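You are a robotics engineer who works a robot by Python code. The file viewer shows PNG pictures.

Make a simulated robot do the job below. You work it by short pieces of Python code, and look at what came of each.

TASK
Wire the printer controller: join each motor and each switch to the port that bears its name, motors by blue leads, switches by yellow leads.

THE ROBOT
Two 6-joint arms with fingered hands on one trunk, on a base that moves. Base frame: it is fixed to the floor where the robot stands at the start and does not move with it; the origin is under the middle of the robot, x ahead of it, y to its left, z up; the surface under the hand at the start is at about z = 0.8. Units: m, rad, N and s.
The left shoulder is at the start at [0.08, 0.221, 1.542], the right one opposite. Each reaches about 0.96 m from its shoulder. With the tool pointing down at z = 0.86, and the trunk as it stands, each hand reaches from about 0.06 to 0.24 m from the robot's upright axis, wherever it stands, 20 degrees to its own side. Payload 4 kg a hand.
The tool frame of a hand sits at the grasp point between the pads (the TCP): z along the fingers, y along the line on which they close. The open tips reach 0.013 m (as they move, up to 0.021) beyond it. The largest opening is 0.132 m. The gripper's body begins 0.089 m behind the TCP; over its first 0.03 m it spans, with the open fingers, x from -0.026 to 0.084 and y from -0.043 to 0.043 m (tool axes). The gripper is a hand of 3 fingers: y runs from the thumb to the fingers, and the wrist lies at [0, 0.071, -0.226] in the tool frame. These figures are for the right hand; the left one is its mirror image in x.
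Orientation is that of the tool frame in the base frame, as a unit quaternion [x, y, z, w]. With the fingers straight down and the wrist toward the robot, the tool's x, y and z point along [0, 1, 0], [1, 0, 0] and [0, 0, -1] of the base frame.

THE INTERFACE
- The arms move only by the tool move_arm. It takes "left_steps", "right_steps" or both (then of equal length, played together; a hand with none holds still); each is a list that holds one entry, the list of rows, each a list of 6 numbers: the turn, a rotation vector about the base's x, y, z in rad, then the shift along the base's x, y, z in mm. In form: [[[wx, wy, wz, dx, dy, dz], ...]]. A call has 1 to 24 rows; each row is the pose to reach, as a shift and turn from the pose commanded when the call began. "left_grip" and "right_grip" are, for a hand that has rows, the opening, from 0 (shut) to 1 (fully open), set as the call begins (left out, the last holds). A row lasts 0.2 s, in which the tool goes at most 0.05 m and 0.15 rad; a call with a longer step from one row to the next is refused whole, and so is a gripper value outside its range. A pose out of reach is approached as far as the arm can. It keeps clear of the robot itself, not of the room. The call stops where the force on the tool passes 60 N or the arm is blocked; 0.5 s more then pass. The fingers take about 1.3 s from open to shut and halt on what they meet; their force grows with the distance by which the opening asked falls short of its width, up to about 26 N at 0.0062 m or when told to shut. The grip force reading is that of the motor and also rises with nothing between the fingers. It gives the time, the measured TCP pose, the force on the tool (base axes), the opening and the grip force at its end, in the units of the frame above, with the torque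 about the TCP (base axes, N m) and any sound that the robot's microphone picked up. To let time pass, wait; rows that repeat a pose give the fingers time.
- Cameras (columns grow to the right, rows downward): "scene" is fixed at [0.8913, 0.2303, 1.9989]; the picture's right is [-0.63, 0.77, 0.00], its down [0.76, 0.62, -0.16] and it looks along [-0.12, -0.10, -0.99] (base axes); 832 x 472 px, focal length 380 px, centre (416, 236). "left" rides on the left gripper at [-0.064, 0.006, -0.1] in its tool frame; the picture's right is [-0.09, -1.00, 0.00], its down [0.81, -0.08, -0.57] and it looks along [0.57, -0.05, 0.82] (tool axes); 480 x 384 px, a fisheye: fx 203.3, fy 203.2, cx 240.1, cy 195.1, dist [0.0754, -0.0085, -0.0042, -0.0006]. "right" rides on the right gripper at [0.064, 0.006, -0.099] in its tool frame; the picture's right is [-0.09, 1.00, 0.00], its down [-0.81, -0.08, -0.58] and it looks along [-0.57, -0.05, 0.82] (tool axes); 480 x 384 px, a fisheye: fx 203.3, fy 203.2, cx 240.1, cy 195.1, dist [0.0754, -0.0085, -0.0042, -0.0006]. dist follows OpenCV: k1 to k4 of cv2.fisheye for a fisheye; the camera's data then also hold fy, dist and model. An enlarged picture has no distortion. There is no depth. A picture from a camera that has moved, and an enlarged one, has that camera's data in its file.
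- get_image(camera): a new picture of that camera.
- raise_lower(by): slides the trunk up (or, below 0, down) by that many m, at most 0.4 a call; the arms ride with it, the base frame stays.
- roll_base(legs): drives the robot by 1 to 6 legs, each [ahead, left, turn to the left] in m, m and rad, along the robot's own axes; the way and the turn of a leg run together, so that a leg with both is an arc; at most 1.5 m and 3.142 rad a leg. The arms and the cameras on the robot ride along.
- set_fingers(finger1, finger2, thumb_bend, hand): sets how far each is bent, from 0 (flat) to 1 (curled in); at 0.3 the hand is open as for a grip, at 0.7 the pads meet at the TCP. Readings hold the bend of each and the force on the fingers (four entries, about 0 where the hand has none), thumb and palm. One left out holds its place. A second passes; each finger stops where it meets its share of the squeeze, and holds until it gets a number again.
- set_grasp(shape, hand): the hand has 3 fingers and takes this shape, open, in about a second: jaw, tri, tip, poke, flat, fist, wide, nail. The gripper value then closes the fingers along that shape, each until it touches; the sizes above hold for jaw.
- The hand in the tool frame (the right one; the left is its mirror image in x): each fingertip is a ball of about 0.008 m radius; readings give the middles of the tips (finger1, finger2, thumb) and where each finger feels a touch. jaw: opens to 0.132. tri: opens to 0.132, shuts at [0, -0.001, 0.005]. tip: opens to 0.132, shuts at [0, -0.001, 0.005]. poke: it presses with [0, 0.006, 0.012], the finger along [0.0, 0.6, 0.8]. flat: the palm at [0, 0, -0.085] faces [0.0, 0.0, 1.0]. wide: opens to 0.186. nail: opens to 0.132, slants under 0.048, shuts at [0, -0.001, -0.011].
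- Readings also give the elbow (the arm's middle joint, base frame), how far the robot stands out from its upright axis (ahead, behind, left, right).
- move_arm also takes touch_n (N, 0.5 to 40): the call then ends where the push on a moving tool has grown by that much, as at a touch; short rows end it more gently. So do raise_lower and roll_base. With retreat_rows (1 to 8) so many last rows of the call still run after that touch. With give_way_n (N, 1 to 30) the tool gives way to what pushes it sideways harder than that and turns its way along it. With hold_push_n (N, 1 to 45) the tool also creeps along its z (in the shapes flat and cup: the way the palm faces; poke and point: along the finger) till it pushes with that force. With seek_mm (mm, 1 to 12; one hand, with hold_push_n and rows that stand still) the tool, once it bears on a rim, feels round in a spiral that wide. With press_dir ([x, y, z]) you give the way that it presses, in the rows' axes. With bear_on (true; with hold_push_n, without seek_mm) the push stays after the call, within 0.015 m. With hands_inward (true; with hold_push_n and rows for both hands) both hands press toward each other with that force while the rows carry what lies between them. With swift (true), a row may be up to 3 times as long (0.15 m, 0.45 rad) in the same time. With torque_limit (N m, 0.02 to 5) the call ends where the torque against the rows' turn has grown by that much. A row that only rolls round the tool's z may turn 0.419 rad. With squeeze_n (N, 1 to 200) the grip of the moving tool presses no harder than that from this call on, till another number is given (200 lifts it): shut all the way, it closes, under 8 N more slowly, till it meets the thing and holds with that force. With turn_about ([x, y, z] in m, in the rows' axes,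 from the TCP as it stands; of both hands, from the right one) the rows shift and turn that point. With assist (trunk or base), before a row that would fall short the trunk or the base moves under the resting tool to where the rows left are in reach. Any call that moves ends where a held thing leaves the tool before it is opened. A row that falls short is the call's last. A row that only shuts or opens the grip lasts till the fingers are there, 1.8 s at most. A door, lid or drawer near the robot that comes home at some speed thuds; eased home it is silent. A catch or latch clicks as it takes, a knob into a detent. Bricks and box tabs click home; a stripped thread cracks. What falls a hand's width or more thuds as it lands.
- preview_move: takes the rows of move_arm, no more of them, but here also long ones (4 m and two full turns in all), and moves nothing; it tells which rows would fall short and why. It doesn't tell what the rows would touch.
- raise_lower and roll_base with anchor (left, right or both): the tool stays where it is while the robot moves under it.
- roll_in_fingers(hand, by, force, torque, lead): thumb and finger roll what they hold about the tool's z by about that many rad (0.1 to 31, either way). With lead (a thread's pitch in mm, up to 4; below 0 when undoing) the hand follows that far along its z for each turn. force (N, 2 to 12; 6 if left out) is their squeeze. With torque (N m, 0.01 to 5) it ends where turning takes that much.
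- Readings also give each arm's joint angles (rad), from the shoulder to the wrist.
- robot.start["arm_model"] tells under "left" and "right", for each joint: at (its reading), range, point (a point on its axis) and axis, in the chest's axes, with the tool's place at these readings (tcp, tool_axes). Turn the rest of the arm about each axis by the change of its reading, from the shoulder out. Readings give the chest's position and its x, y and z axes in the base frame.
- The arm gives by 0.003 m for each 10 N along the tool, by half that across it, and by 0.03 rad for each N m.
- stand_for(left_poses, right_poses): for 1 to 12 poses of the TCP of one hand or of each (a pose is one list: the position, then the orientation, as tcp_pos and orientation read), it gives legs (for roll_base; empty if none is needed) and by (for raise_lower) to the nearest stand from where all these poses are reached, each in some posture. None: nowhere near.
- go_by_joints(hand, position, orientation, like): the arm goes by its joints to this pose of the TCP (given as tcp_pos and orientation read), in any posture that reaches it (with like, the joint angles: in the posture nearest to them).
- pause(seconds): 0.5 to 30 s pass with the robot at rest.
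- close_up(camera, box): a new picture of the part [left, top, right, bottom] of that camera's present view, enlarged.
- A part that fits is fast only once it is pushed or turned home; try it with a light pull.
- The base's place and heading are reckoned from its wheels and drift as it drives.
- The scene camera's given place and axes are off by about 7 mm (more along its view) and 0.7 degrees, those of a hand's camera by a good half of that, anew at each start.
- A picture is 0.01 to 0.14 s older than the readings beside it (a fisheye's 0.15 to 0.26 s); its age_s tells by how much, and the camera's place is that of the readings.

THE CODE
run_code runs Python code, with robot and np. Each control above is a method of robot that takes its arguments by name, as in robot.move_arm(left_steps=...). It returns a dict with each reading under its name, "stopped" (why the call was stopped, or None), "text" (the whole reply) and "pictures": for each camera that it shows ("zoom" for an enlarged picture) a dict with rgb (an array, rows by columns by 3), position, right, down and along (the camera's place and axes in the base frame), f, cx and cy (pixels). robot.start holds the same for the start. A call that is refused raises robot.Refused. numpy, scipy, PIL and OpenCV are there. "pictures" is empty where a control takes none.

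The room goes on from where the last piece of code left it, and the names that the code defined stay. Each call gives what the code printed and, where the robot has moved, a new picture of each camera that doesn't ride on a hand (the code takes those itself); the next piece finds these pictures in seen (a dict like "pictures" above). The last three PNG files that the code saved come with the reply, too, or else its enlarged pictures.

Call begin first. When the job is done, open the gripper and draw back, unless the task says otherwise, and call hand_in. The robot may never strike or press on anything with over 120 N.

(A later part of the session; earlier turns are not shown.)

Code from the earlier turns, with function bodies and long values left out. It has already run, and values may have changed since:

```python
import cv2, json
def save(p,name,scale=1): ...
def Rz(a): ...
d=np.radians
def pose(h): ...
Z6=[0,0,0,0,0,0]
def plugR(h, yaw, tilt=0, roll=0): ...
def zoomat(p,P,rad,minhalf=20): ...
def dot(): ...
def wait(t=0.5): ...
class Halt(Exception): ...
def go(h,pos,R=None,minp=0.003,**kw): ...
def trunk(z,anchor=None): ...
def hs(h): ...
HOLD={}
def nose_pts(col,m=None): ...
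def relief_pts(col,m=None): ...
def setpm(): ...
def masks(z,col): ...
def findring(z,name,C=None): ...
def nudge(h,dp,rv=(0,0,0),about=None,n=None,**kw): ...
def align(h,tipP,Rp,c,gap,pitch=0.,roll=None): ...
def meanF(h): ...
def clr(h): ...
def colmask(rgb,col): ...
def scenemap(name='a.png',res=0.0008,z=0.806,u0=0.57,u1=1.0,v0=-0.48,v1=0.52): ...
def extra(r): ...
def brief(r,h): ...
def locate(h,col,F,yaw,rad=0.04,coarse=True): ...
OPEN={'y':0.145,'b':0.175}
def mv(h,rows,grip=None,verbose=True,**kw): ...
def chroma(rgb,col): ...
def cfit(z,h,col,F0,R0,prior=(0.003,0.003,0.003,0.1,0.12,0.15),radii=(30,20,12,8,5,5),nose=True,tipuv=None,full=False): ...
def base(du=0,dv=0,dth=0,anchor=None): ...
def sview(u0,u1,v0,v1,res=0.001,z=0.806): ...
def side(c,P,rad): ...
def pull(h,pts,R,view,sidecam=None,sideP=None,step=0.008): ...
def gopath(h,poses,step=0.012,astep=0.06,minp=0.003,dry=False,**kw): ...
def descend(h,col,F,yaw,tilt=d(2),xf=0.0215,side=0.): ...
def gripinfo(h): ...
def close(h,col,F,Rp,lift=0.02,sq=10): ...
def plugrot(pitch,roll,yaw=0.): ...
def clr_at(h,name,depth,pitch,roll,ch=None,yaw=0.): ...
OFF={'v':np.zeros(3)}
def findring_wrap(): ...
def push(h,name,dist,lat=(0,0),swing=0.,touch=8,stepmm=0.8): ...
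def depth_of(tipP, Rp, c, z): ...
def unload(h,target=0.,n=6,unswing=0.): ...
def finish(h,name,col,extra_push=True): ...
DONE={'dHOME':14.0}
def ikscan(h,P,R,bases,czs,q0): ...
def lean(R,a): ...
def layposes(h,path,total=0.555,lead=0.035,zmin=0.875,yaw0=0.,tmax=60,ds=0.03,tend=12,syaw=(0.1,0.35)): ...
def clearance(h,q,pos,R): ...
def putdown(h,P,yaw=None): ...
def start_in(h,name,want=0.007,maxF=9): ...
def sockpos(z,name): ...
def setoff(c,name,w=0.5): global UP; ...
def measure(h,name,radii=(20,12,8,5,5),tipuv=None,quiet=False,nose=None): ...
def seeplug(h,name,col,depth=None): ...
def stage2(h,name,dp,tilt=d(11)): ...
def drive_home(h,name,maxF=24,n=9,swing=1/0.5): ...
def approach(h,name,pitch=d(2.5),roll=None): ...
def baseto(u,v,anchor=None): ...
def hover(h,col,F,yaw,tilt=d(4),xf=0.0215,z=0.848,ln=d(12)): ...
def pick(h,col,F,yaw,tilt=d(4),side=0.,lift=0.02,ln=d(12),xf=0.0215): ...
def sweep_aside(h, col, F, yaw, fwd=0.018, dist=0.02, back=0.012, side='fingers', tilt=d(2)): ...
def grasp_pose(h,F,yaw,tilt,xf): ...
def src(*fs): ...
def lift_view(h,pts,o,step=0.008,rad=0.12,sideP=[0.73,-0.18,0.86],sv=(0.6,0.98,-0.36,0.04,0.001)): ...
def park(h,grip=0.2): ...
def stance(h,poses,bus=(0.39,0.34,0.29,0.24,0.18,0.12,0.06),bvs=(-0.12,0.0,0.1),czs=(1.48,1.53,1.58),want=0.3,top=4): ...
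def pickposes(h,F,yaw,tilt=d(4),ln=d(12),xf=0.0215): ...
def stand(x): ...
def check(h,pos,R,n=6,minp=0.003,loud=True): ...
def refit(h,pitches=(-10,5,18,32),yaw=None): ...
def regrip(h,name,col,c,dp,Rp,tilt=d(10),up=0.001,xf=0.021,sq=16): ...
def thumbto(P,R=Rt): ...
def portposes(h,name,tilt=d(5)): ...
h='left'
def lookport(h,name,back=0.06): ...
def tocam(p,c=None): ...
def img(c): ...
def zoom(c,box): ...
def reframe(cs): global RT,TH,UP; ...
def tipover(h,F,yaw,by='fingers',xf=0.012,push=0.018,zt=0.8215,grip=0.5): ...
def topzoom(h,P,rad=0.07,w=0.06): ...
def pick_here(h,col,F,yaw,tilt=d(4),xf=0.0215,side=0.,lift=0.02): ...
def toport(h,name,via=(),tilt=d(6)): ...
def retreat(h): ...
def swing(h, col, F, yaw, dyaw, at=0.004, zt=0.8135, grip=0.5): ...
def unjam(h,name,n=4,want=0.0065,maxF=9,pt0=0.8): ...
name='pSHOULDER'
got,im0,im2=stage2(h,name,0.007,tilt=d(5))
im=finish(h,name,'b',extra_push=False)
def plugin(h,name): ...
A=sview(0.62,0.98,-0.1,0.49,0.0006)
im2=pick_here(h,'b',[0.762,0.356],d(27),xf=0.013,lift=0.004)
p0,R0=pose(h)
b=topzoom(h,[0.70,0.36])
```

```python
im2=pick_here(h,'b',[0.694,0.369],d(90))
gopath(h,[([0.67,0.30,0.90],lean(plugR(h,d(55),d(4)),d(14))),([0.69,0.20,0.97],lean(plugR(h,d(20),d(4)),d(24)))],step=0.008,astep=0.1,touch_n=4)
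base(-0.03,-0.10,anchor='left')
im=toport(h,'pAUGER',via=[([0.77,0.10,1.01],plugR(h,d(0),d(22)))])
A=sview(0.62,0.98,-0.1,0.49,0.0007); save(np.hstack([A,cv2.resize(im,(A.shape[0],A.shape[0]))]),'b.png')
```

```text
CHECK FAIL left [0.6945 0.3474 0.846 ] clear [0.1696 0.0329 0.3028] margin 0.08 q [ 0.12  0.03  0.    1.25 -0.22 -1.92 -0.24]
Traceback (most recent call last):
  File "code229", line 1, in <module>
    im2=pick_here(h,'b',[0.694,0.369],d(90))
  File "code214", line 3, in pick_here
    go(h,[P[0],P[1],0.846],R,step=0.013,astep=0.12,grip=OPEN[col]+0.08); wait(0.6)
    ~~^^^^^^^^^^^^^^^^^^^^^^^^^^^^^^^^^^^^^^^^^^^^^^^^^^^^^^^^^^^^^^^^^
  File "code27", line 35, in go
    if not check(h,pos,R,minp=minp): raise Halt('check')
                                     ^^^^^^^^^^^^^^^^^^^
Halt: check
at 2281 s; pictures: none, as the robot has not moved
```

```python
F0=np.array([0.694,0.369])-OFF['v'][:2]
stance(h,pickposes(h,F0,d(90))[1:],bus=(0.34,0.29,0.24,0.19),bvs=(0.06,-0.03,-0.12),czs=(1.53,1.58),want=0.25); dot()
```

```text
0.29 @ 0.29 -0.12 1.58 | 0.26 @ 0.34 -0.12 1.58
at 2281 s; pictures: dot.png
```

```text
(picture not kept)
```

```python
print(pose('right')[0]); baseto(0.29,-0.115,anchor='left')
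im2=pick_here(h,'b',[0.694,0.369],d(90))
gopath(h,[([0.67,0.30,0.90],lean(plugR(h,d(55),d(4)),d(14))),([0.69,0.20,0.97],lean(plugR(h,d(20),d(4)),d(24)))],step=0.008,astep=0.1,touch_n=4)
im=toport(h,'pAUGER',via=[([0.77,0.10,1.01],plugR(h,d(0),d(22)))])
A=sview(0.62,0.98,-0.1,0.49,0.0007); save(np.hstack([A,cv2.resize(im,(A.shape[0],A.shape[0]))]),'b.png')
```

```text
[ 0.6558 -0.1999  0.9986]
base [ 0.2899 -0.1119  1.5783]  
  plug [0.6935 0.3667 0.8057] [90.  -3.2  0.1] res 0.45 n 235
  plug [0.6942 0.367  0.8058] [89.9 -2.7 -0.3] res 0.56 n 254
left pos [0.6941 0.345  0.8152] F [-0.  -0.7  2.1] w 0.0214 g 0.1 stop=stopped in row 16 (left hand): the force on the tool changed 
  tip heights [0.8093 0.8102 0.8112] ff [0.0, 0.1, 0.0, 0.0, 4.1, 0.1] F [0.2 0.1 3.9]
  plug [0.6939 0.3654 0.806 ] [89.9 -1.9 -0.4] res 0.72 n 249
  plug front in tool [19.4 -2.9 10.1] tips y [ 0.0193  0.0186 -0.0198]
front-tcp [-0.7 19.4 -6.5] ypr [93.1 -0.9 -0.5] res 0.64 n 162
  w 0.0126 ff [4.  5.7 9.5] tips in plug frame [[-33.2, -9.3, 1.0], [-9.8, -14.2, 2.8], [-15.3, 14.8, 3.0]]
front-tcp [23.2 -0.3 -8.3] ypr [3.9 6.4 1.4] res 0.54 n 168
  w 0.0127 ff [3.9 5.8 9.2] tips in plug frame [[-35.5, -6.7, 6.4], [-12.8, -12.7, 7.2], [-18.0, 16.4, 6.6]]
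in tool [11.9  0.5  4.5] F [ 0.6  0.4 -0.3]
at 2319 s; pictures: scene, a.png, b.png
```

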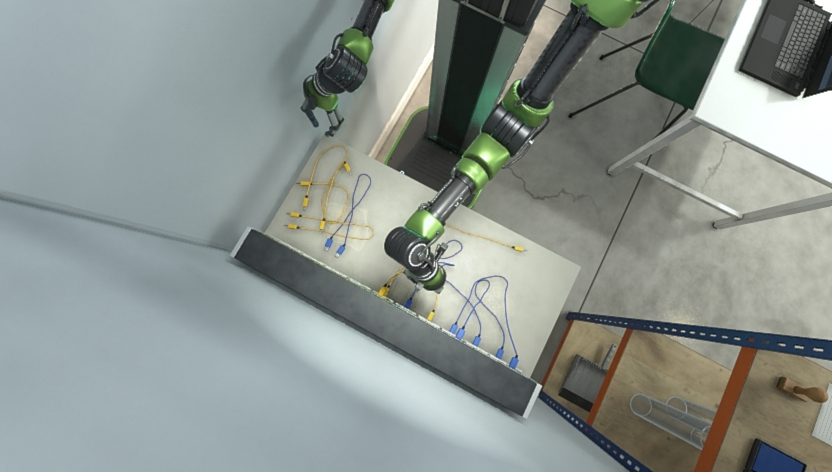

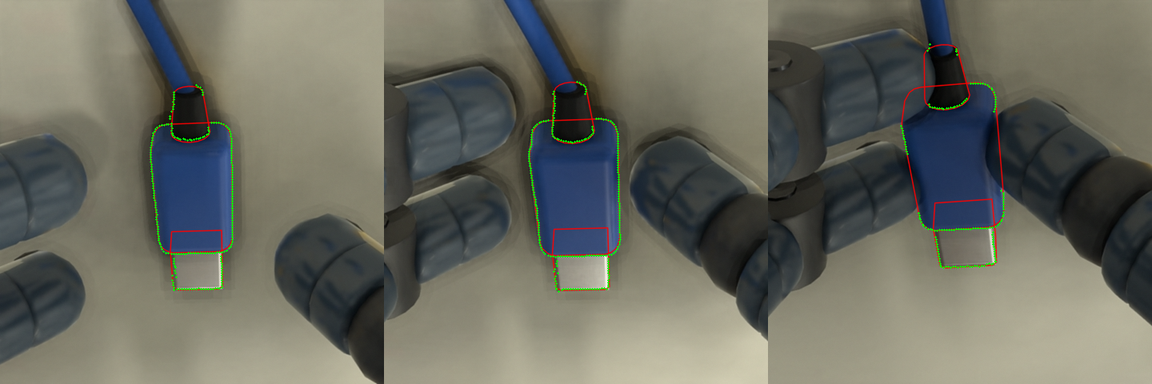

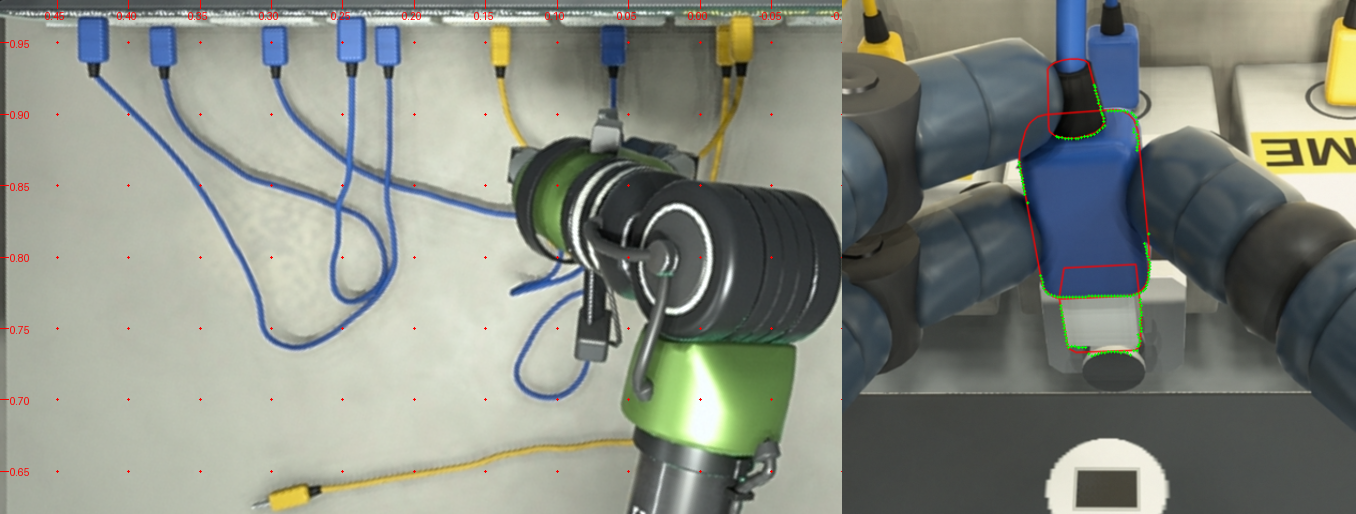

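```python
plugin('left','pAUGER'); print(DONE)
```

```text
front-tcp [20.7 -1.3 -9. ] ypr [-1.  -0.7 -2. ] res 0.58 n 179 | ring r 13.26 n 120 off [ 1.1  1.1 -1.4] | tip-sock [-15.7   4.9   0.3]
front-tcp [21.5 -1.7 -6.2] ypr [0.  1.4 0.9] res 0.51 n 175 | ring r 13.20 n 99 off [ 1.   1.2 -0.9] | tip-sock [-4.3 -0.2  1.1]
  F [-4.3 -0.7  0.8] clear 15.4
  depth 3.2 ypr [-0.2  4.1  1.1] tip-sock [1.5 0.3 1.8]
  F [-4.  -0.9  0.3] clear 12.0
  depth 6.1 ypr [0.1 2.8 0.7] tip-sock [4.4 0.3 1.9]
  F [-6.9 -0.1  0.3] clear 12.7
  depth 6.6 ypr [0.2 2.8 0.3] tip-sock [4.8 0.2 2.1]
  F [-8.9 -0.3  1.5] clear 10.1
  depth 7.0 ypr [ 0.   3.  -0.3] tip-sock [5.1 0.2 2.2]
  in socket: depth 7.2 of 12.6 ypr [ 0.9  2.5 -0.4] res 0.34 ring n 88
  in socket: depth 7.2 of 12.6 ypr [0.9 2.6 0.1] res 0.32 ring n 88
  regrip error [ 0.5 -0.9  0.4]
  F after closing [-0.3 -0.  -0.1]
  w 0.0138 ff [ 5.   5.6 10.6] tips in plug frame [[-34.8, -7.8, -1.3], [-11.3, -12.4, 0.2], [-16.1, 16.2, 1.1]]
  F [-4.7  0.7 -0.8] clear 8.0
  depth 7.3 ypr [1.4 1.2 0.8] snap False
  F [-9.   0.1  1.1] clear 8.1
  depth 7.5 ypr [1.4 1.8 1.1] snap False
  F [-11.5   0.9   0.9] clear 6.6
  depth 7.8 ypr [1.4 2.8 0.7] snap False
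  F [-15.9  -0.8   0.6] clear 7.0
  depth 8.3 ypr [1.4 3.  0.2] snap False
['heard: snap']
  F [-11.7  -0.2   0.5] clear 3.2
  depth 12.2 ypr [1.  1.5 1.2] snap True
  F [-14.    0.2  -0.9] clear 3.0
  depth 12.4 ypr [0.7 0.9 1.1] snap False
  pull test [ 2.5  0.9 -0.5]
  in socket: depth 12.8 of 12.6 ypr [ 0.8 -0.7  2.9] res 0.44 ring n 88
{'dHOME': 14.0, 'dPROBE': np.float64(13.9), 'dLIFT': np.float64(12.2), 'dAUGER': np.float64(12.5), 'dSHOULDER': np.float64(12.6), 'dELBOW': np.float64(12.5), 'pHOME': np.float64(14.1), 'pLIFT': np.float64(12.8), 'pSHOULDER': np.float64(12.8), 'pAUGER': np.float64(12.8)}
at 2363 s; pictures: scene, a.png
```

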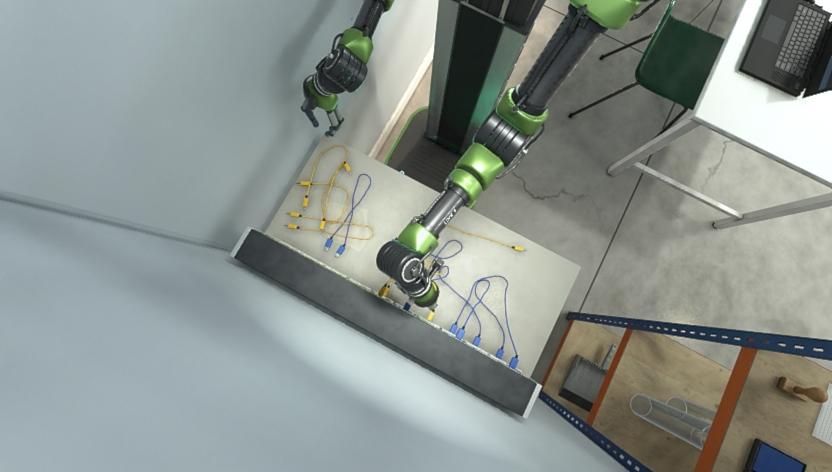

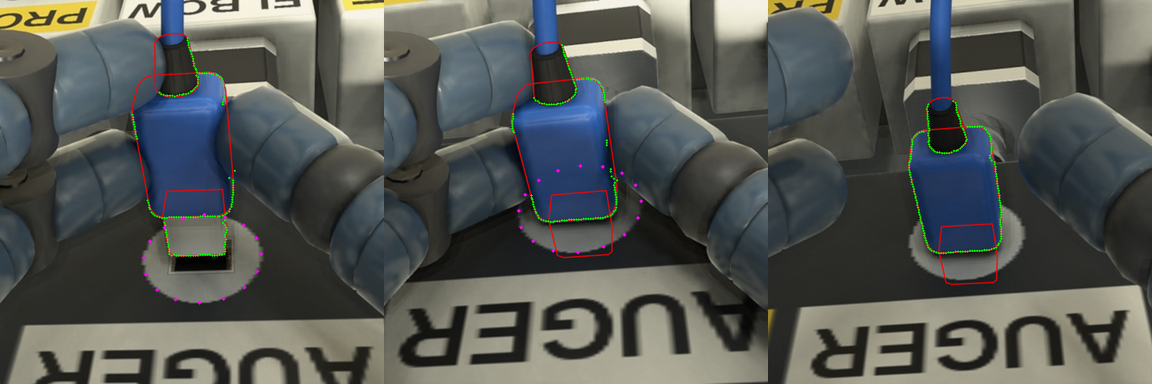

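```python
go(h,[0.86,0.07,1.04],plugR(h,0,d(22)),step=0.025); go(h,[0.70,0.20,0.96],plugR(h,d(-40),d(35)),step=0.04,astep=0.14,grip=0.9); wait(0.6)
b=side(h,[0.82,0.07,0.86],0.16)
go(h,[0.66,0.30,1.0],plugR(h,d(-10),d(20)),step=0.04,astep=0.14); wait(0.5)
A=sview(0.62,0.98,-0.2,0.3,0.0006); save(np.hstack([A,cv2.resize(b,(A.shape[0],A.shape[0]))]),'a.png')
```

```text
at 2369 s; pictures: scene, a.png
```

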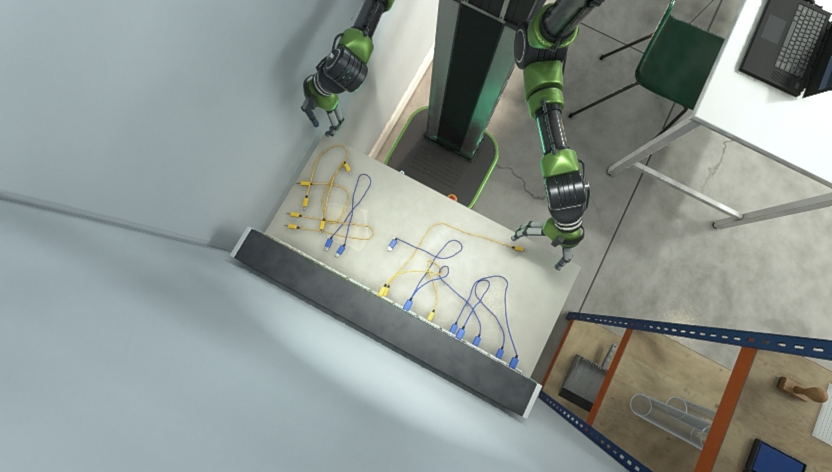

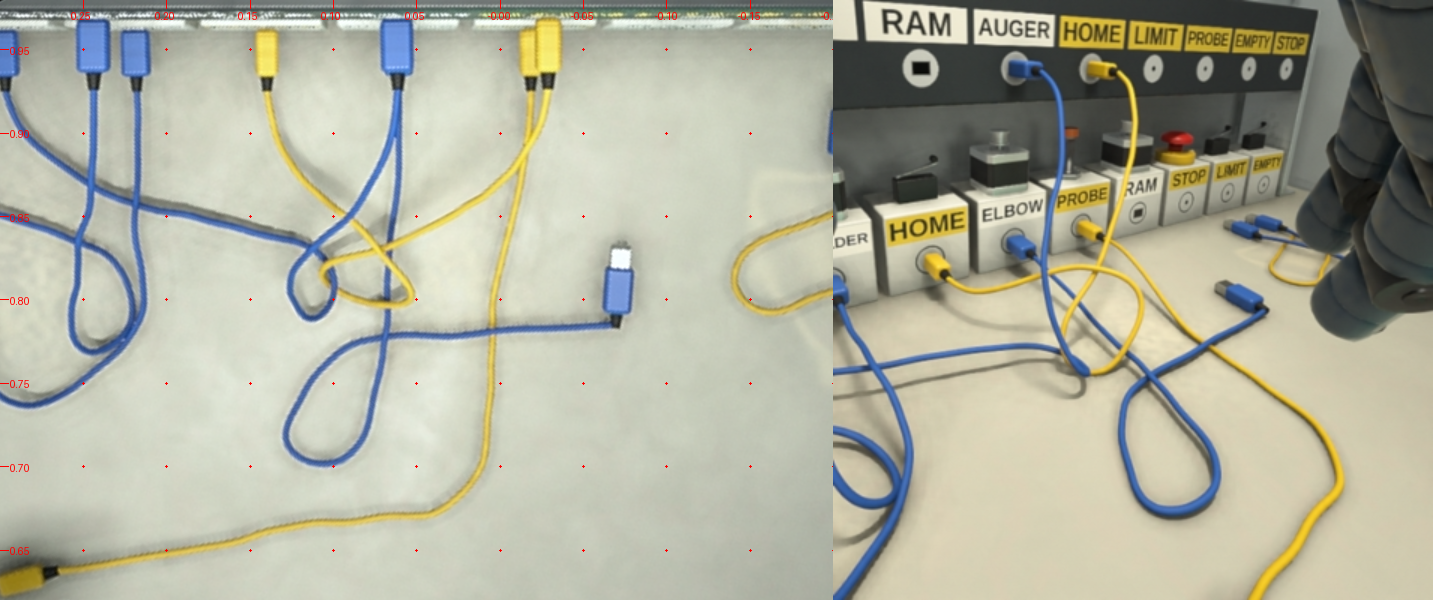

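```python
go(h,[0.74,0.07,0.90],plugR(h,0,d(25)),step=0.04,grip=0.9); wait(0.6)
p=img(h); z=zoomat(p,[0.779,0.072,0.806],0.03); save(z['rgb'],'a.png')
stance('right',pickposes('right',[0.82,-0.072],d(-3))); stance('left',pickposes('left',[0.82,-0.072],d(-3)))
```

```text
0.34 @ 0.39 -0.12 1.58 | 0.45 @ 0.29 0.00 1.58 | 0.48 @ 0.34 0.00 1.58 | 0.41 @ 0.29 0.00 1.53
0.38 @ 0.29 -0.11 1.58 | 0.42 @ 0.29 -0.12 1.58 | 0.45 @ 0.29 -0.12 1.53 | 0.52 @ 0.34 -0.12 1.58
at 2372 s; pictures: scene, a.png
```

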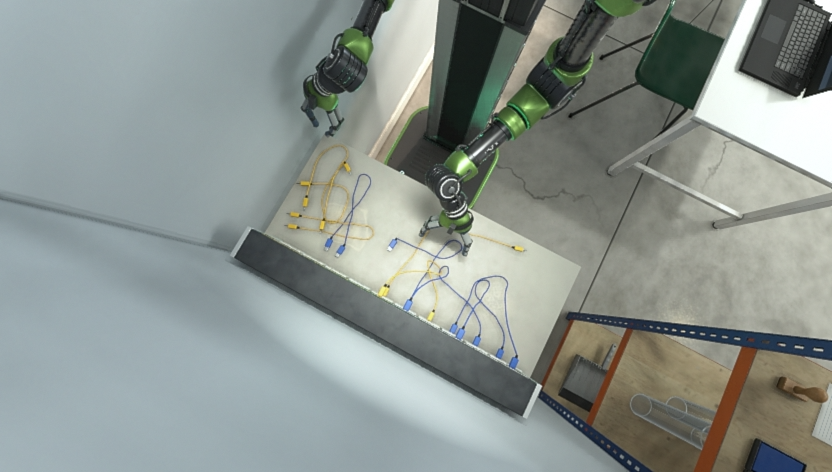

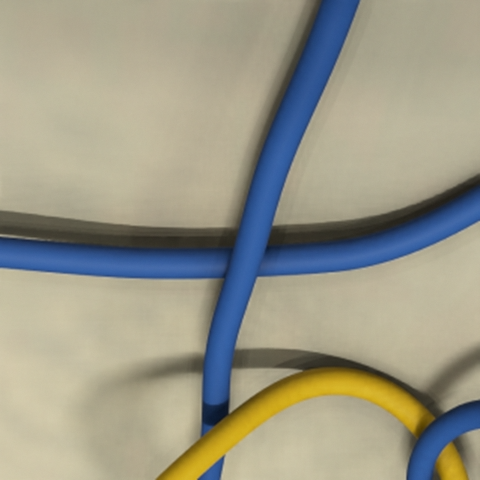

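```python
trunk(1.56)
go(h,[0.76,-0.06,0.90],plugR(h,d(-8),d(16)),step=0.04,grip=0.3)
pick(h,'b',[0.82,-0.072],d(-3))
```

```text
plug [ 0.8238 -0.0702  0.806 ] [-4.5 -2.1 -0.2] res 0.38 n 237
  plug [ 0.8239 -0.0694  0.8061] [-4.5 -1.6 -0.1] res 0.46 n 257
left pos [ 0.8017 -0.0671  0.8159] F [-1.2  0.7  1.8] w 0.0228 g 0.0 stop=stopped in row 16 (left hand): the force on the tool changed 
  tip heights [0.8108 0.8112 0.8109] ff [0.0, 0.0, 0.1, 0.0, 4.7, 0.0] F [-0.6  0.4  4.1]
  plug [ 0.8225 -0.069   0.8062] [-4.5 -1.1  0.3] res 0.47 n 260
  plug front in tool [19.6 -2.8 10.7] tips y [ 0.019   0.0193 -0.0202]
front-tcp [20.9 -1.6 -7.4] ypr [-1.4 -0.1  0.8] res 0.61 n 165
  w 0.013 ff [2.8 3.3 5.7] tips in plug frame [[-34.9, -9.4, 2.8], [-11.4, -13.9, 3.8], [-18.3, 16.3, 4.1]]
at 2389 s; pictures: scene, a.png
```

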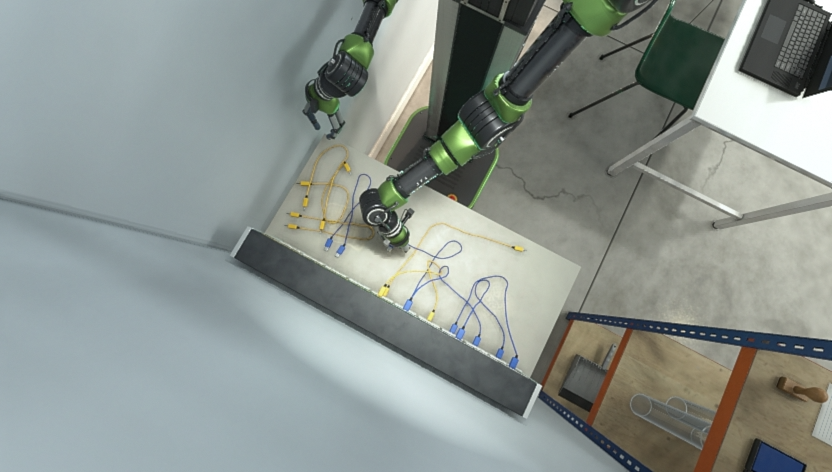

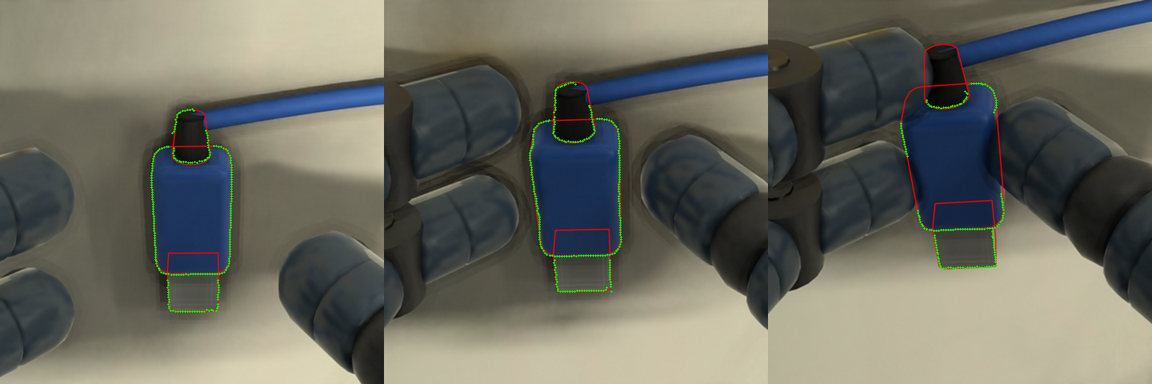

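```python
go(h,[0.78,-0.04,0.88],plugR(h,d(-8),d(16)),step=0.008); trunk(1.58,anchor='left'); base(-0.06,0.06,anchor='left')
go('right',[0.66,-0.20,0.93],plugR('right',d(50),d(40)),grip=1.0,step=0.04,astep=0.14)
V=[]
for P,tl in [([0.75,0.03,0.96],28),([0.73,0.12,1.02],34),([0.75,0.22,1.03],30)]:
    r=go(h,P,plugR(h,d(-8),d(tl)),step=0.008,touch_n=3); wait(0.6)
    V.append(np.vstack([side('right',[0.78,0.1,0.88],0.15),cv2.resize(sview(0.62,0.98,-0.06,0.30,0.0009),(400,400))]))
    if r['stopped']: break
save(np.hstack(V),'a.png',1.1)
```

```text
base [ 0.2316 -0.0511  1.5788]
at 2413 s; pictures: scene, a.png
```

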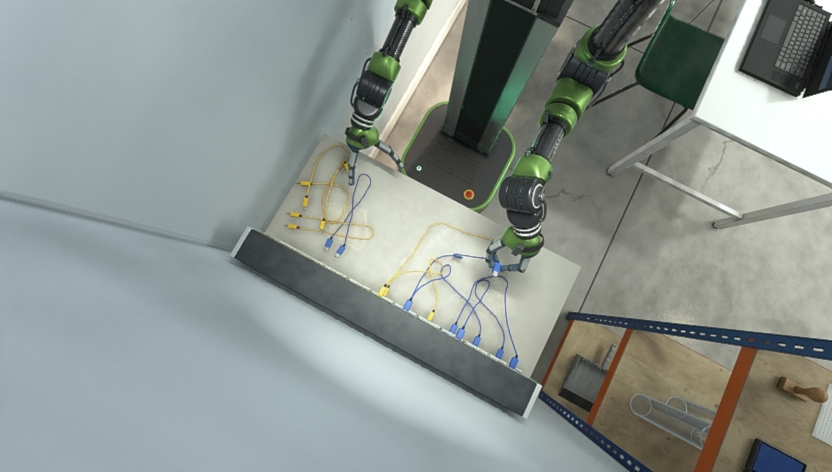

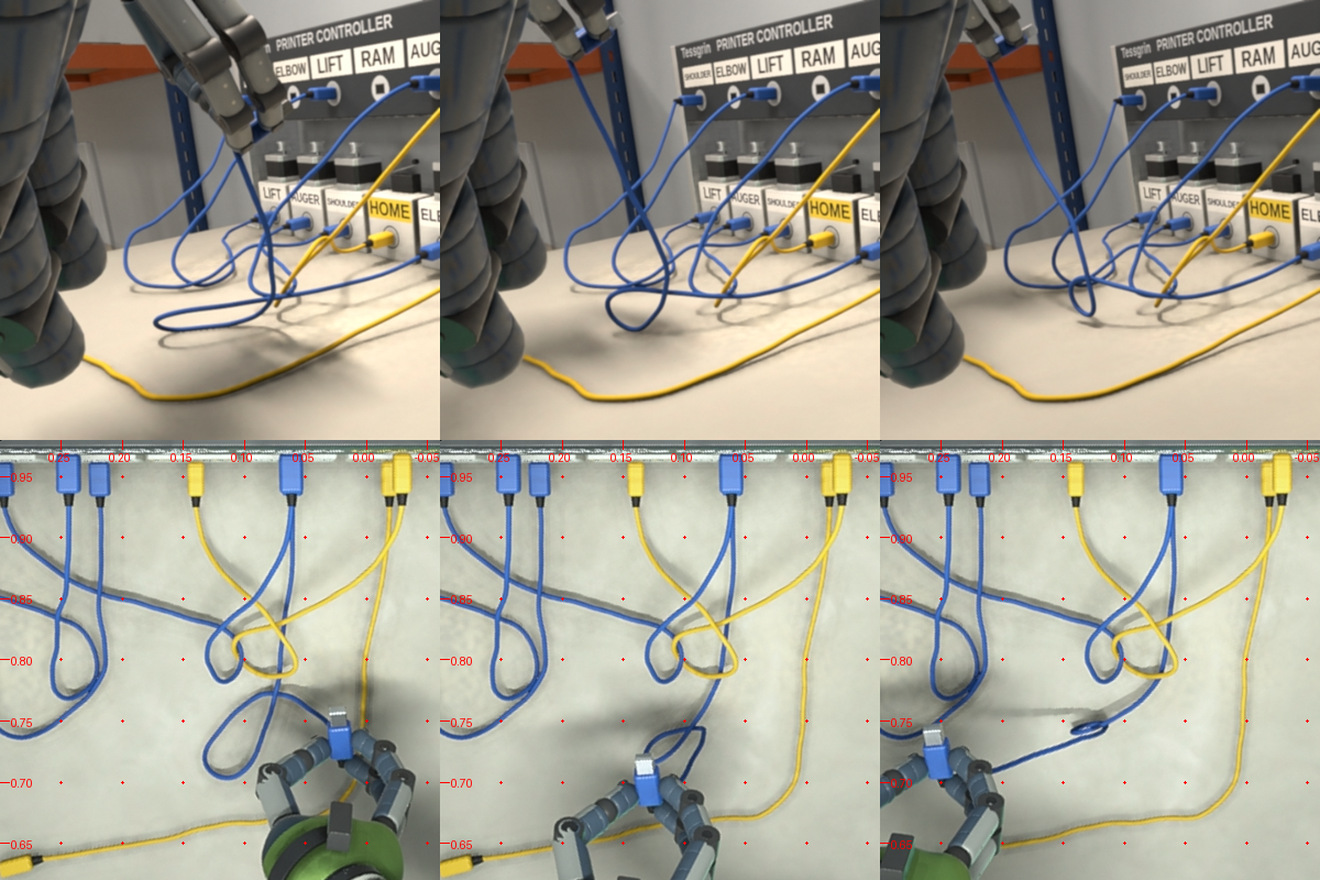

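```python
V=[side('right',[0.755,0.125,0.84],0.06)]
for P,tl in [([0.75,0.25,1.05],30),([0.75,0.275,1.065],30),([0.75,0.29,1.08],30)]:
    r=go(h,P,plugR(h,d(-8),d(tl)),step=0.004,touch_n=2); wait(0.6); print(meanF(h).round(2))
    V.append(side('right',[0.765,0.125,0.85],0.06))
    if r['stopped']: break
save(np.hstack(V),'a.png')
```

```text
[ 0.81 -0.03 -0.4 ]
[0.02 0.1  0.8 ]
[ 0.48 -0.18 -0.5 ]
at 2424 s; pictures: scene, a.png
```

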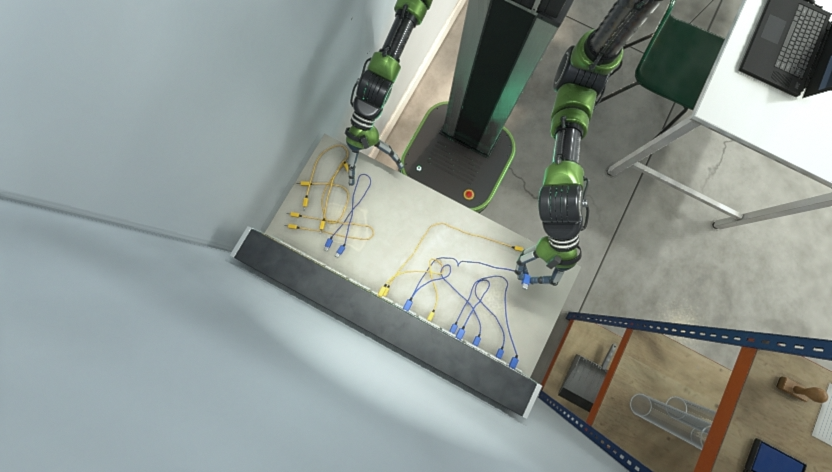

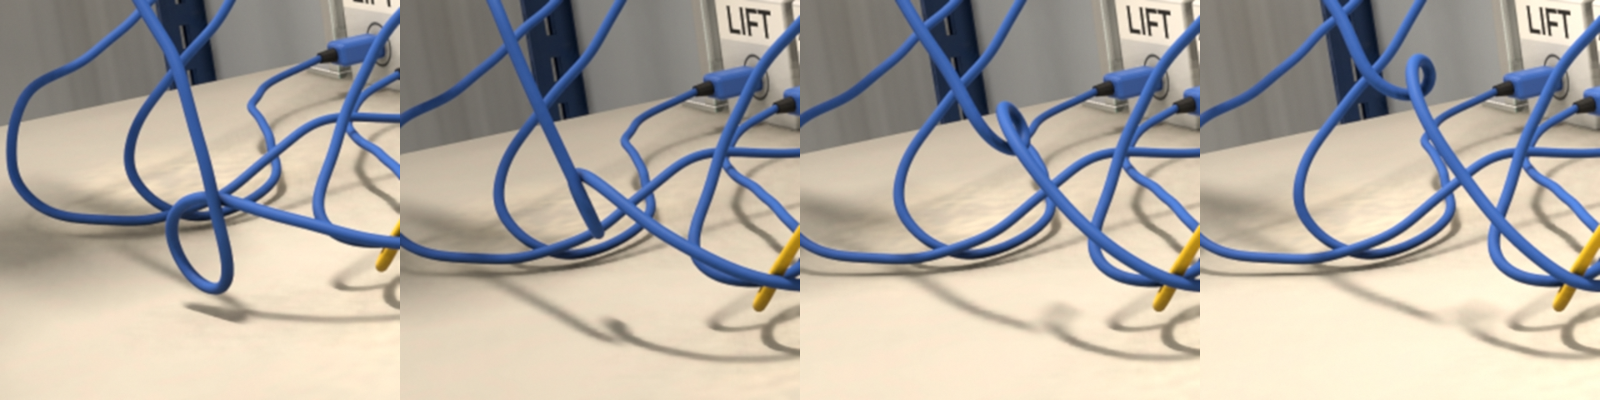

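```python
go(h,[0.78,0.295,1.05],plugR(h,d(-8),d(22)),step=0.006,touch_n=3)
base(0.07,0.08,anchor='left')
im=toport(h,'pELBOW'); b=side('right',[0.83,0.17,0.90],0.16)
save(np.hstack([im,cv2.resize(b,(480,480))]),'a.png',1.3); print(pose('right')[0])
```

```text
base [0.3032 0.0308 1.5797]  
front-tcp [22.2  0.1 -7.1] ypr [3.8 3.7 1.5] res 0.72 n 183
  w 0.013 ff [2.6 3.5 5.5] tips in plug frame [[-35.5, -7.3, 3.0], [-12.5, -13.7, 4.9], [-18.9, 16.6, 4.7]]
in tool [11.8 -1.7  4.5] F [-0.1  0.5 -0.1]
[ 0.7322 -0.1181  0.9306]
at 2435 s; pictures: scene, a.png
```

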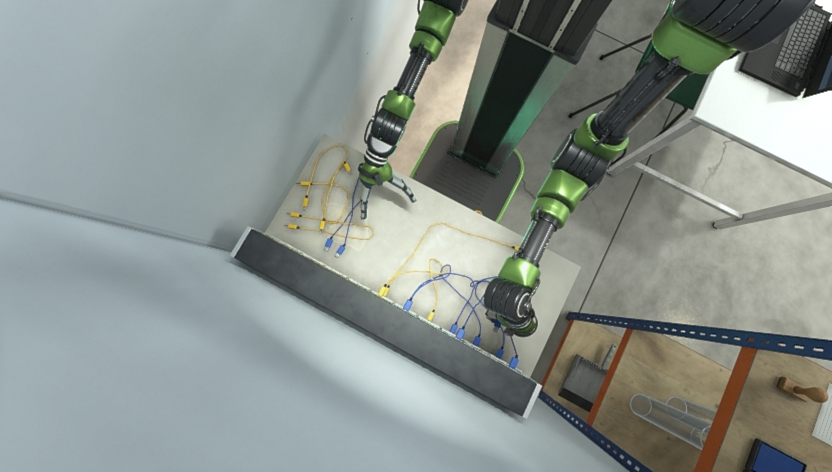

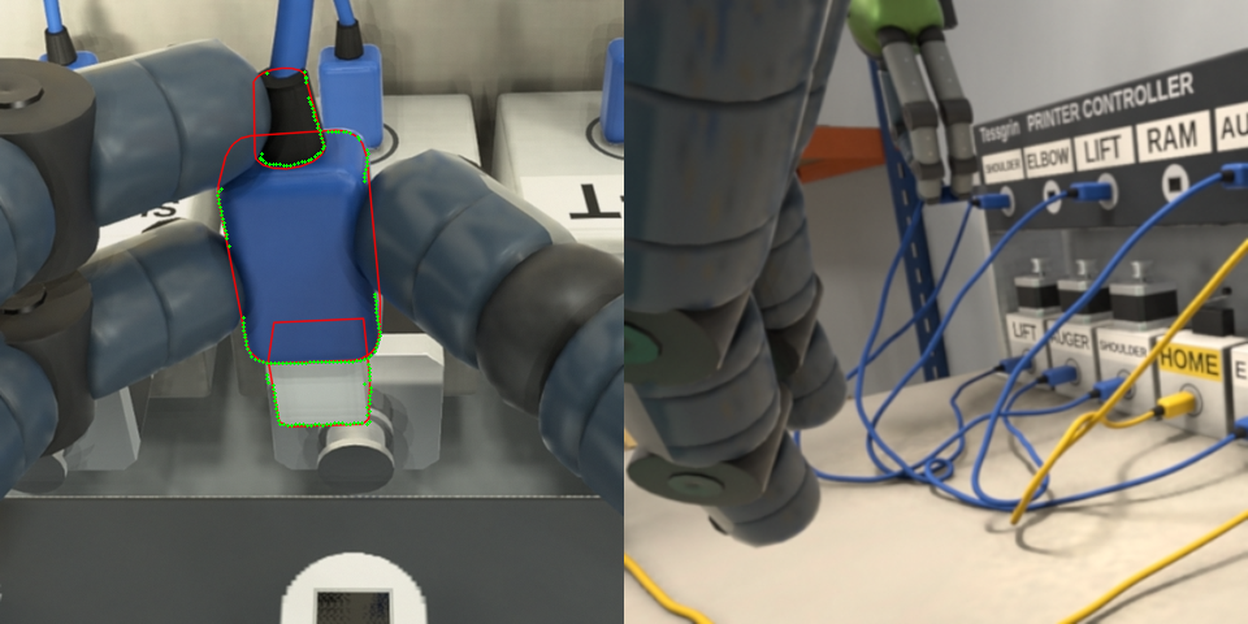

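```python
plugin('left','pELBOW'); print(DONE)
```

```text
front-tcp [23.1  0.6 -6.8] ypr [-0.2  1.4 -0.6] res 0.77 n 191 | ring r 12.67 n 116 off [5.  6.8 0.3] | tip-sock [-16.8  -3.5   0.7]
front-tcp [20.7 -0.7 -9.8] ypr [-0.3 -3.1  2.5] res 0.52 n 188 | ring r 13.13 n 101 off [ 3.7  4.6 -2.8] | tip-sock [-4.1  0.5  1.1]
  F [-4.8 -0.2 -0.6] clear 11.3
  depth 2.8 ypr [ 0.6 -0.5  3.2] tip-sock [0.8 0.3 2.2]
  F [-7.8 -0.   0.2] clear 10.8
  depth 2.9 ypr [ 0.5 -0.3  2.5] tip-sock [0.9 0.3 2.3]
  F [-5.2 -0.6  0.4] clear 7.0
  depth 6.6 ypr [0.3 0.4 2.2] tip-sock [4.8 0.3 2.2]
  F [-7.3  0.2  1.4] clear 6.2
  depth 6.9 ypr [-0.1  0.7  1.7] tip-sock [4.9 0.2 2.4]
  F [-12.   -0.4   3.4] clear 4.3
  depth 7.8 ypr [-0.2  1.3  1.4] tip-sock [6.1 0.2 2.2]
  in socket: depth 8.0 of 12.6 ypr [0.2 1.8 1.3] res 0.40 ring n 88
  in socket: depth 7.9 of 12.6 ypr [0.4 1.2 2.5] res 0.39 ring n 88
  regrip error [1.2 0.1 0.7]
  F after closing [-1.1  1.2  0.9]
  w 0.0125 ff [ 5.4  5.  10.3] tips in plug frame [[-36.2, -9.6, -0.9], [-12.0, -13.7, 0.9], [-17.0, 15.1, -0.0]]
  F [-5.8  1.1  0.5] clear 8.1
  depth 7.8 ypr [2.3 0.5 1.3] snap False
  F [-10.4   0.1   0. ] clear 6.0
  depth 7.9 ypr [2.6 2.  0.6] snap False
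  F [-12.7   0.4  -0.1] clear 5.5
  depth 8.4 ypr [2.7 2.2 0.1] snap False
['heard: snap']
  F [-10.    0.6   0.7] clear 3.1
  depth 11.9 ypr [2.6 1.2 1.3] snap True
  F [-13.1  -0.3   0.3] clear 2.7
  depth 12.4 ypr [2.  1.  1.1] snap False
  pull test [ 3.  -0.4 -1.1]
  in socket: depth 12.6 of 12.6 ypr [ 1.3 -0.6  2.8] res 0.45 ring n 88
{'dHOME': 14.0, 'dPROBE': np.float64(13.9), 'dLIFT': np.float64(12.2), 'dAUGER': np.float64(12.5), 'dSHOULDER': np.float64(12.6), 'dELBOW': np.float64(12.5), 'pHOME': np.float64(14.1), 'pLIFT': np.float64(12.8), 'pSHOULDER': np.float64(12.8), 'pAUGER': np.float64(12.8), 'pELBOW': np.float64(12.6)}
at 2478 s; pictures: scene, a.png
```

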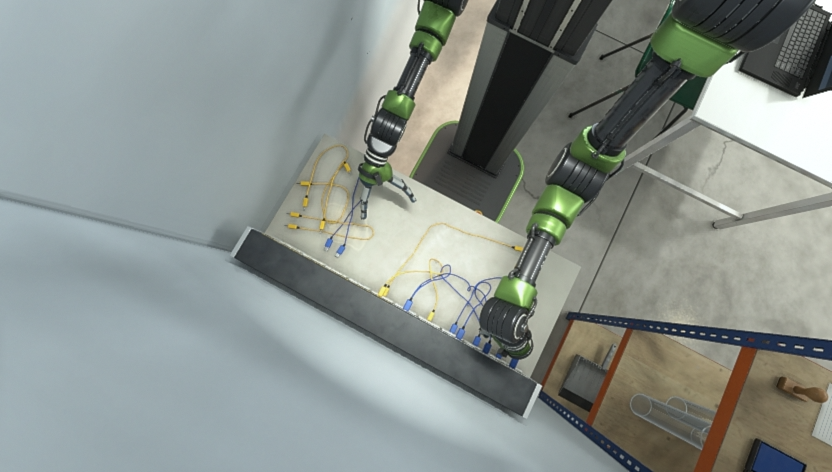

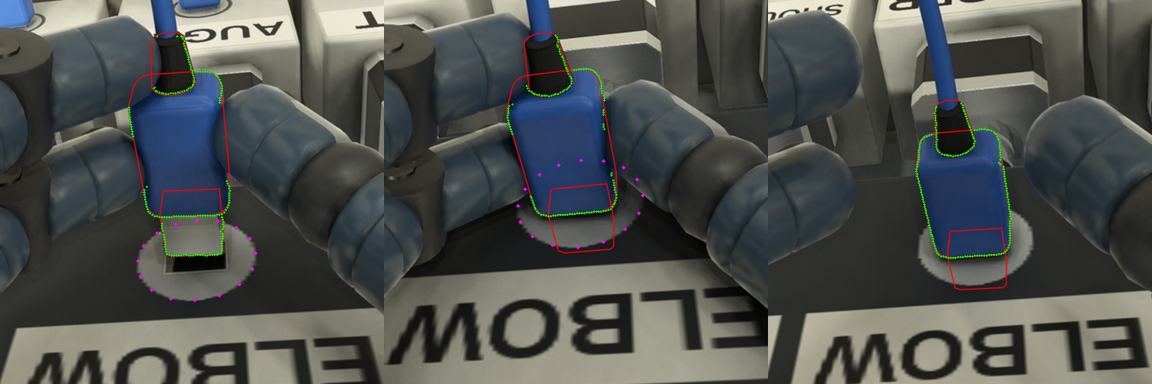

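```python
go(h,[0.86,0.30,1.04],plugR(h,0,d(22)),step=0.025); go(h,[0.68,0.30,1.0],plugR(h,0,d(25)),step=0.04,astep=0.14)
go('right',[0.66,-0.24,1.0],plugR('right',d(0),d(22)),grip=0.1,step=0.04,astep=0.14)
baseto(0.35,-0.115); wait(0.5); print(pose('right')[0]); scenemap()
stance('left',pickposes('left',[0.915,-0.205],d(0)),bus=(0.39,0.35),bvs=(-0.115,),czs=(1.46,1.48,1.5,1.52),want=0.2)
stance('right',pickposes('right',[0.915,-0.205],d(0)),bus=(0.39,0.35),bvs=(-0.115,0.0),czs=(1.48,1.53))
```

```text
base [ 0.3497 -0.1185  1.5803]  
[ 0.7095 -0.3922  1.0011]
0.28 @ 0.35 -0.12 1.46 | 0.31 @ 0.39 -0.12 1.50 | 0.25 @ 0.39 -0.12 1.48 | 0.21 @ 0.39 -0.12 1.46
0.51 @ 0.35 -0.12 1.53 | 0.37 @ 0.35 -0.12 1.48 | 0.44 @ 0.39 -0.12 1.53 | 0.32 @ 0.39 -0.12 1.48
at 2487 s; pictures: scene, a.png
```

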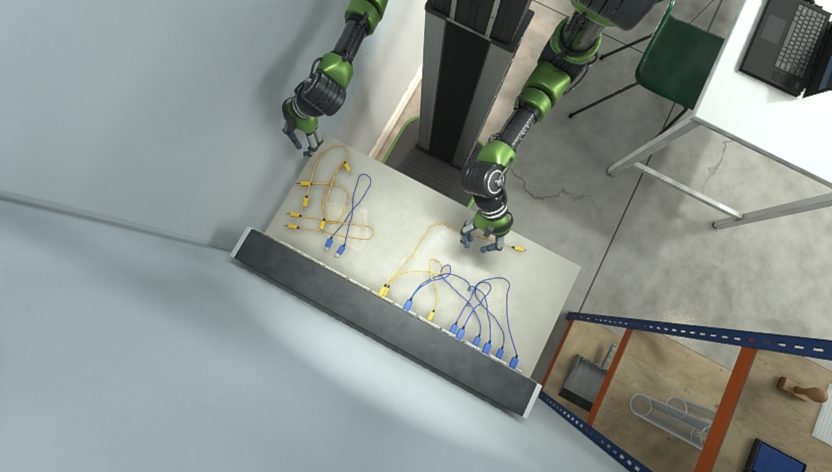

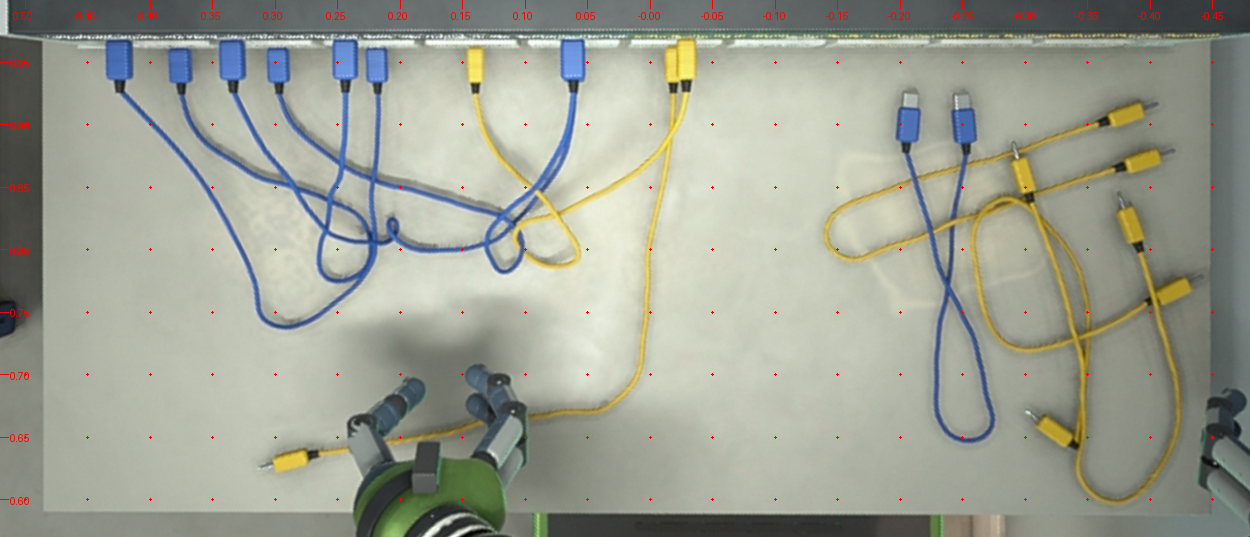

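```python
go(h,[0.72,0.0,1.0],plugR(h,0,d(32)),step=0.04,astep=0.14)
baseto(0.385,-0.118); 
go(h,[0.85,-0.15,0.97],plugR(h,d(-5),d(24)),step=0.04,astep=0.14); trunk(1.495); print(pose('right')[0],pose(h)[0])
pick(h,'b',[0.914,-0.207],d(-6))
```

```text
base [ 0.3857 -0.1176  1.5796]  
[ 0.745  -0.3888  0.916 ] [ 0.8517 -0.1538  0.8864]
  plug [ 0.9187 -0.2076  0.806 ] [-5.4 -2.  -0.5] res 0.45 n 245
  plug [ 0.9188 -0.206   0.8061] [-5.2 -1.7  0.4] res 0.45 n 259
left pos [ 0.8986 -0.2035  0.8149] F [-0.3  1.1  1.1] w 0.0236 g 0.0 stop=stopped in row 16 (left hand): the force on the tool changed 
  tip heights [0.8102 0.8127 0.8112] ff [0.1, 0.0, 0.0, 0.1, 4.5, 0.1] F [-0.2  1.6  4.3]
  plug [ 0.9201 -0.2057  0.8063] [-5.3 -0.9  0.4] res 0.38 n 249
  plug front in tool [21.2 -3.8 10.7] tips y [ 0.0197  0.0184 -0.0208]
front-tcp [21.6 -2.2 -7.4] ypr [-4.6 -0.6  0.2] res 0.52 n 178
  w 0.0114 ff [4.5 5.3 9.7] tips in plug frame [[-33.2, -9.5, 0.8], [-11.6, -15.2, 3.6], [-19.1, 15.4, 3.4]]
at 2508 s; pictures: scene, a.png
```

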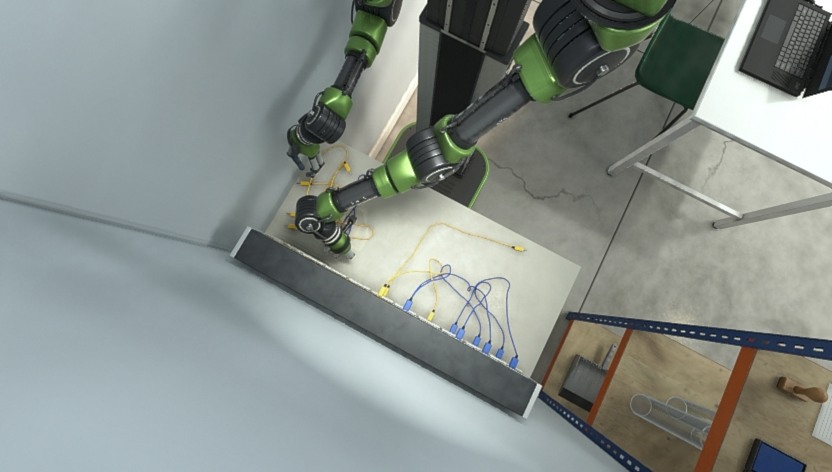

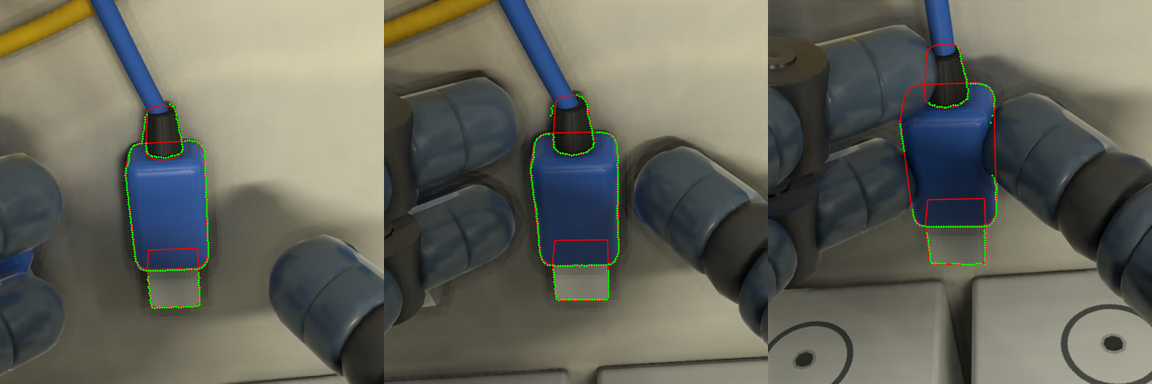

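```python
go(h,[0.88,-0.19,0.88],plugR(h,d(-5),d(20)),step=0.008)
trunk(1.58); base(-0.12,0); print(pose(h)[0])
go(h,[0.77,-0.17,1.0],plugR(h,d(0),d(42)),step=0.008); base(-0.09,0,anchor='left')
V=[]
for P,tl in [([0.74,-0.14,1.10],52),([0.72,-0.07,1.12],52),([0.74,-0.06,1.02],42)]:
    r=go(h,P,plugR(h,d(0),d(tl)),step=0.008,touch_n=3); wait(0.6); V.append(sview(0.6,0.98,-0.34,0.04,0.0009))
save(np.hstack(V),'a.png')
```

```text
base [ 0.2637 -0.1185  1.5806]  
[ 0.7566 -0.1886  0.964 ]
base [ 0.1718 -0.1181  1.5809]
at 2533 s; pictures: scene, a.png
```

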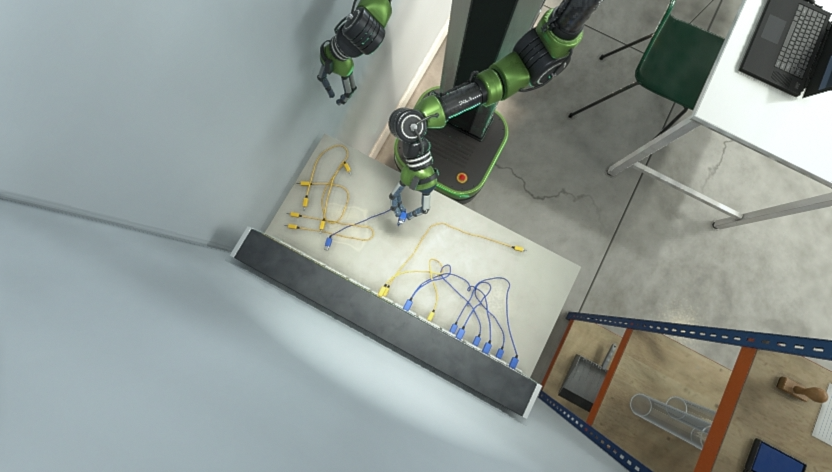

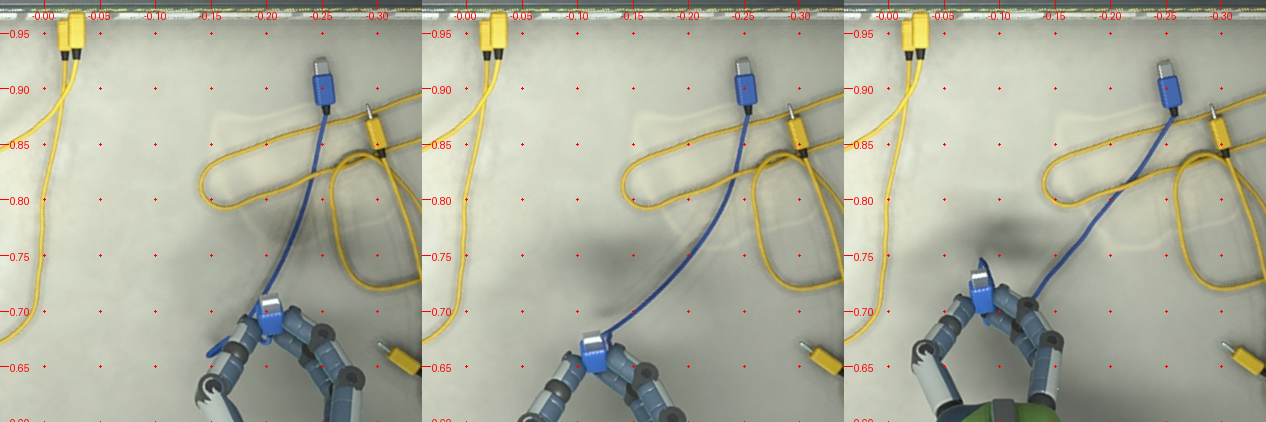

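```python
a=sview(0.76,0.92,-0.29,-0.13,0.0003); b=side('left',[0.83,-0.22,0.806],0.07); save(np.hstack([a,cv2.resize(b,(a.shape[0],a.shape[0]))]),'a.png')
```

```text
at 2533 s; pictures: a.png
```

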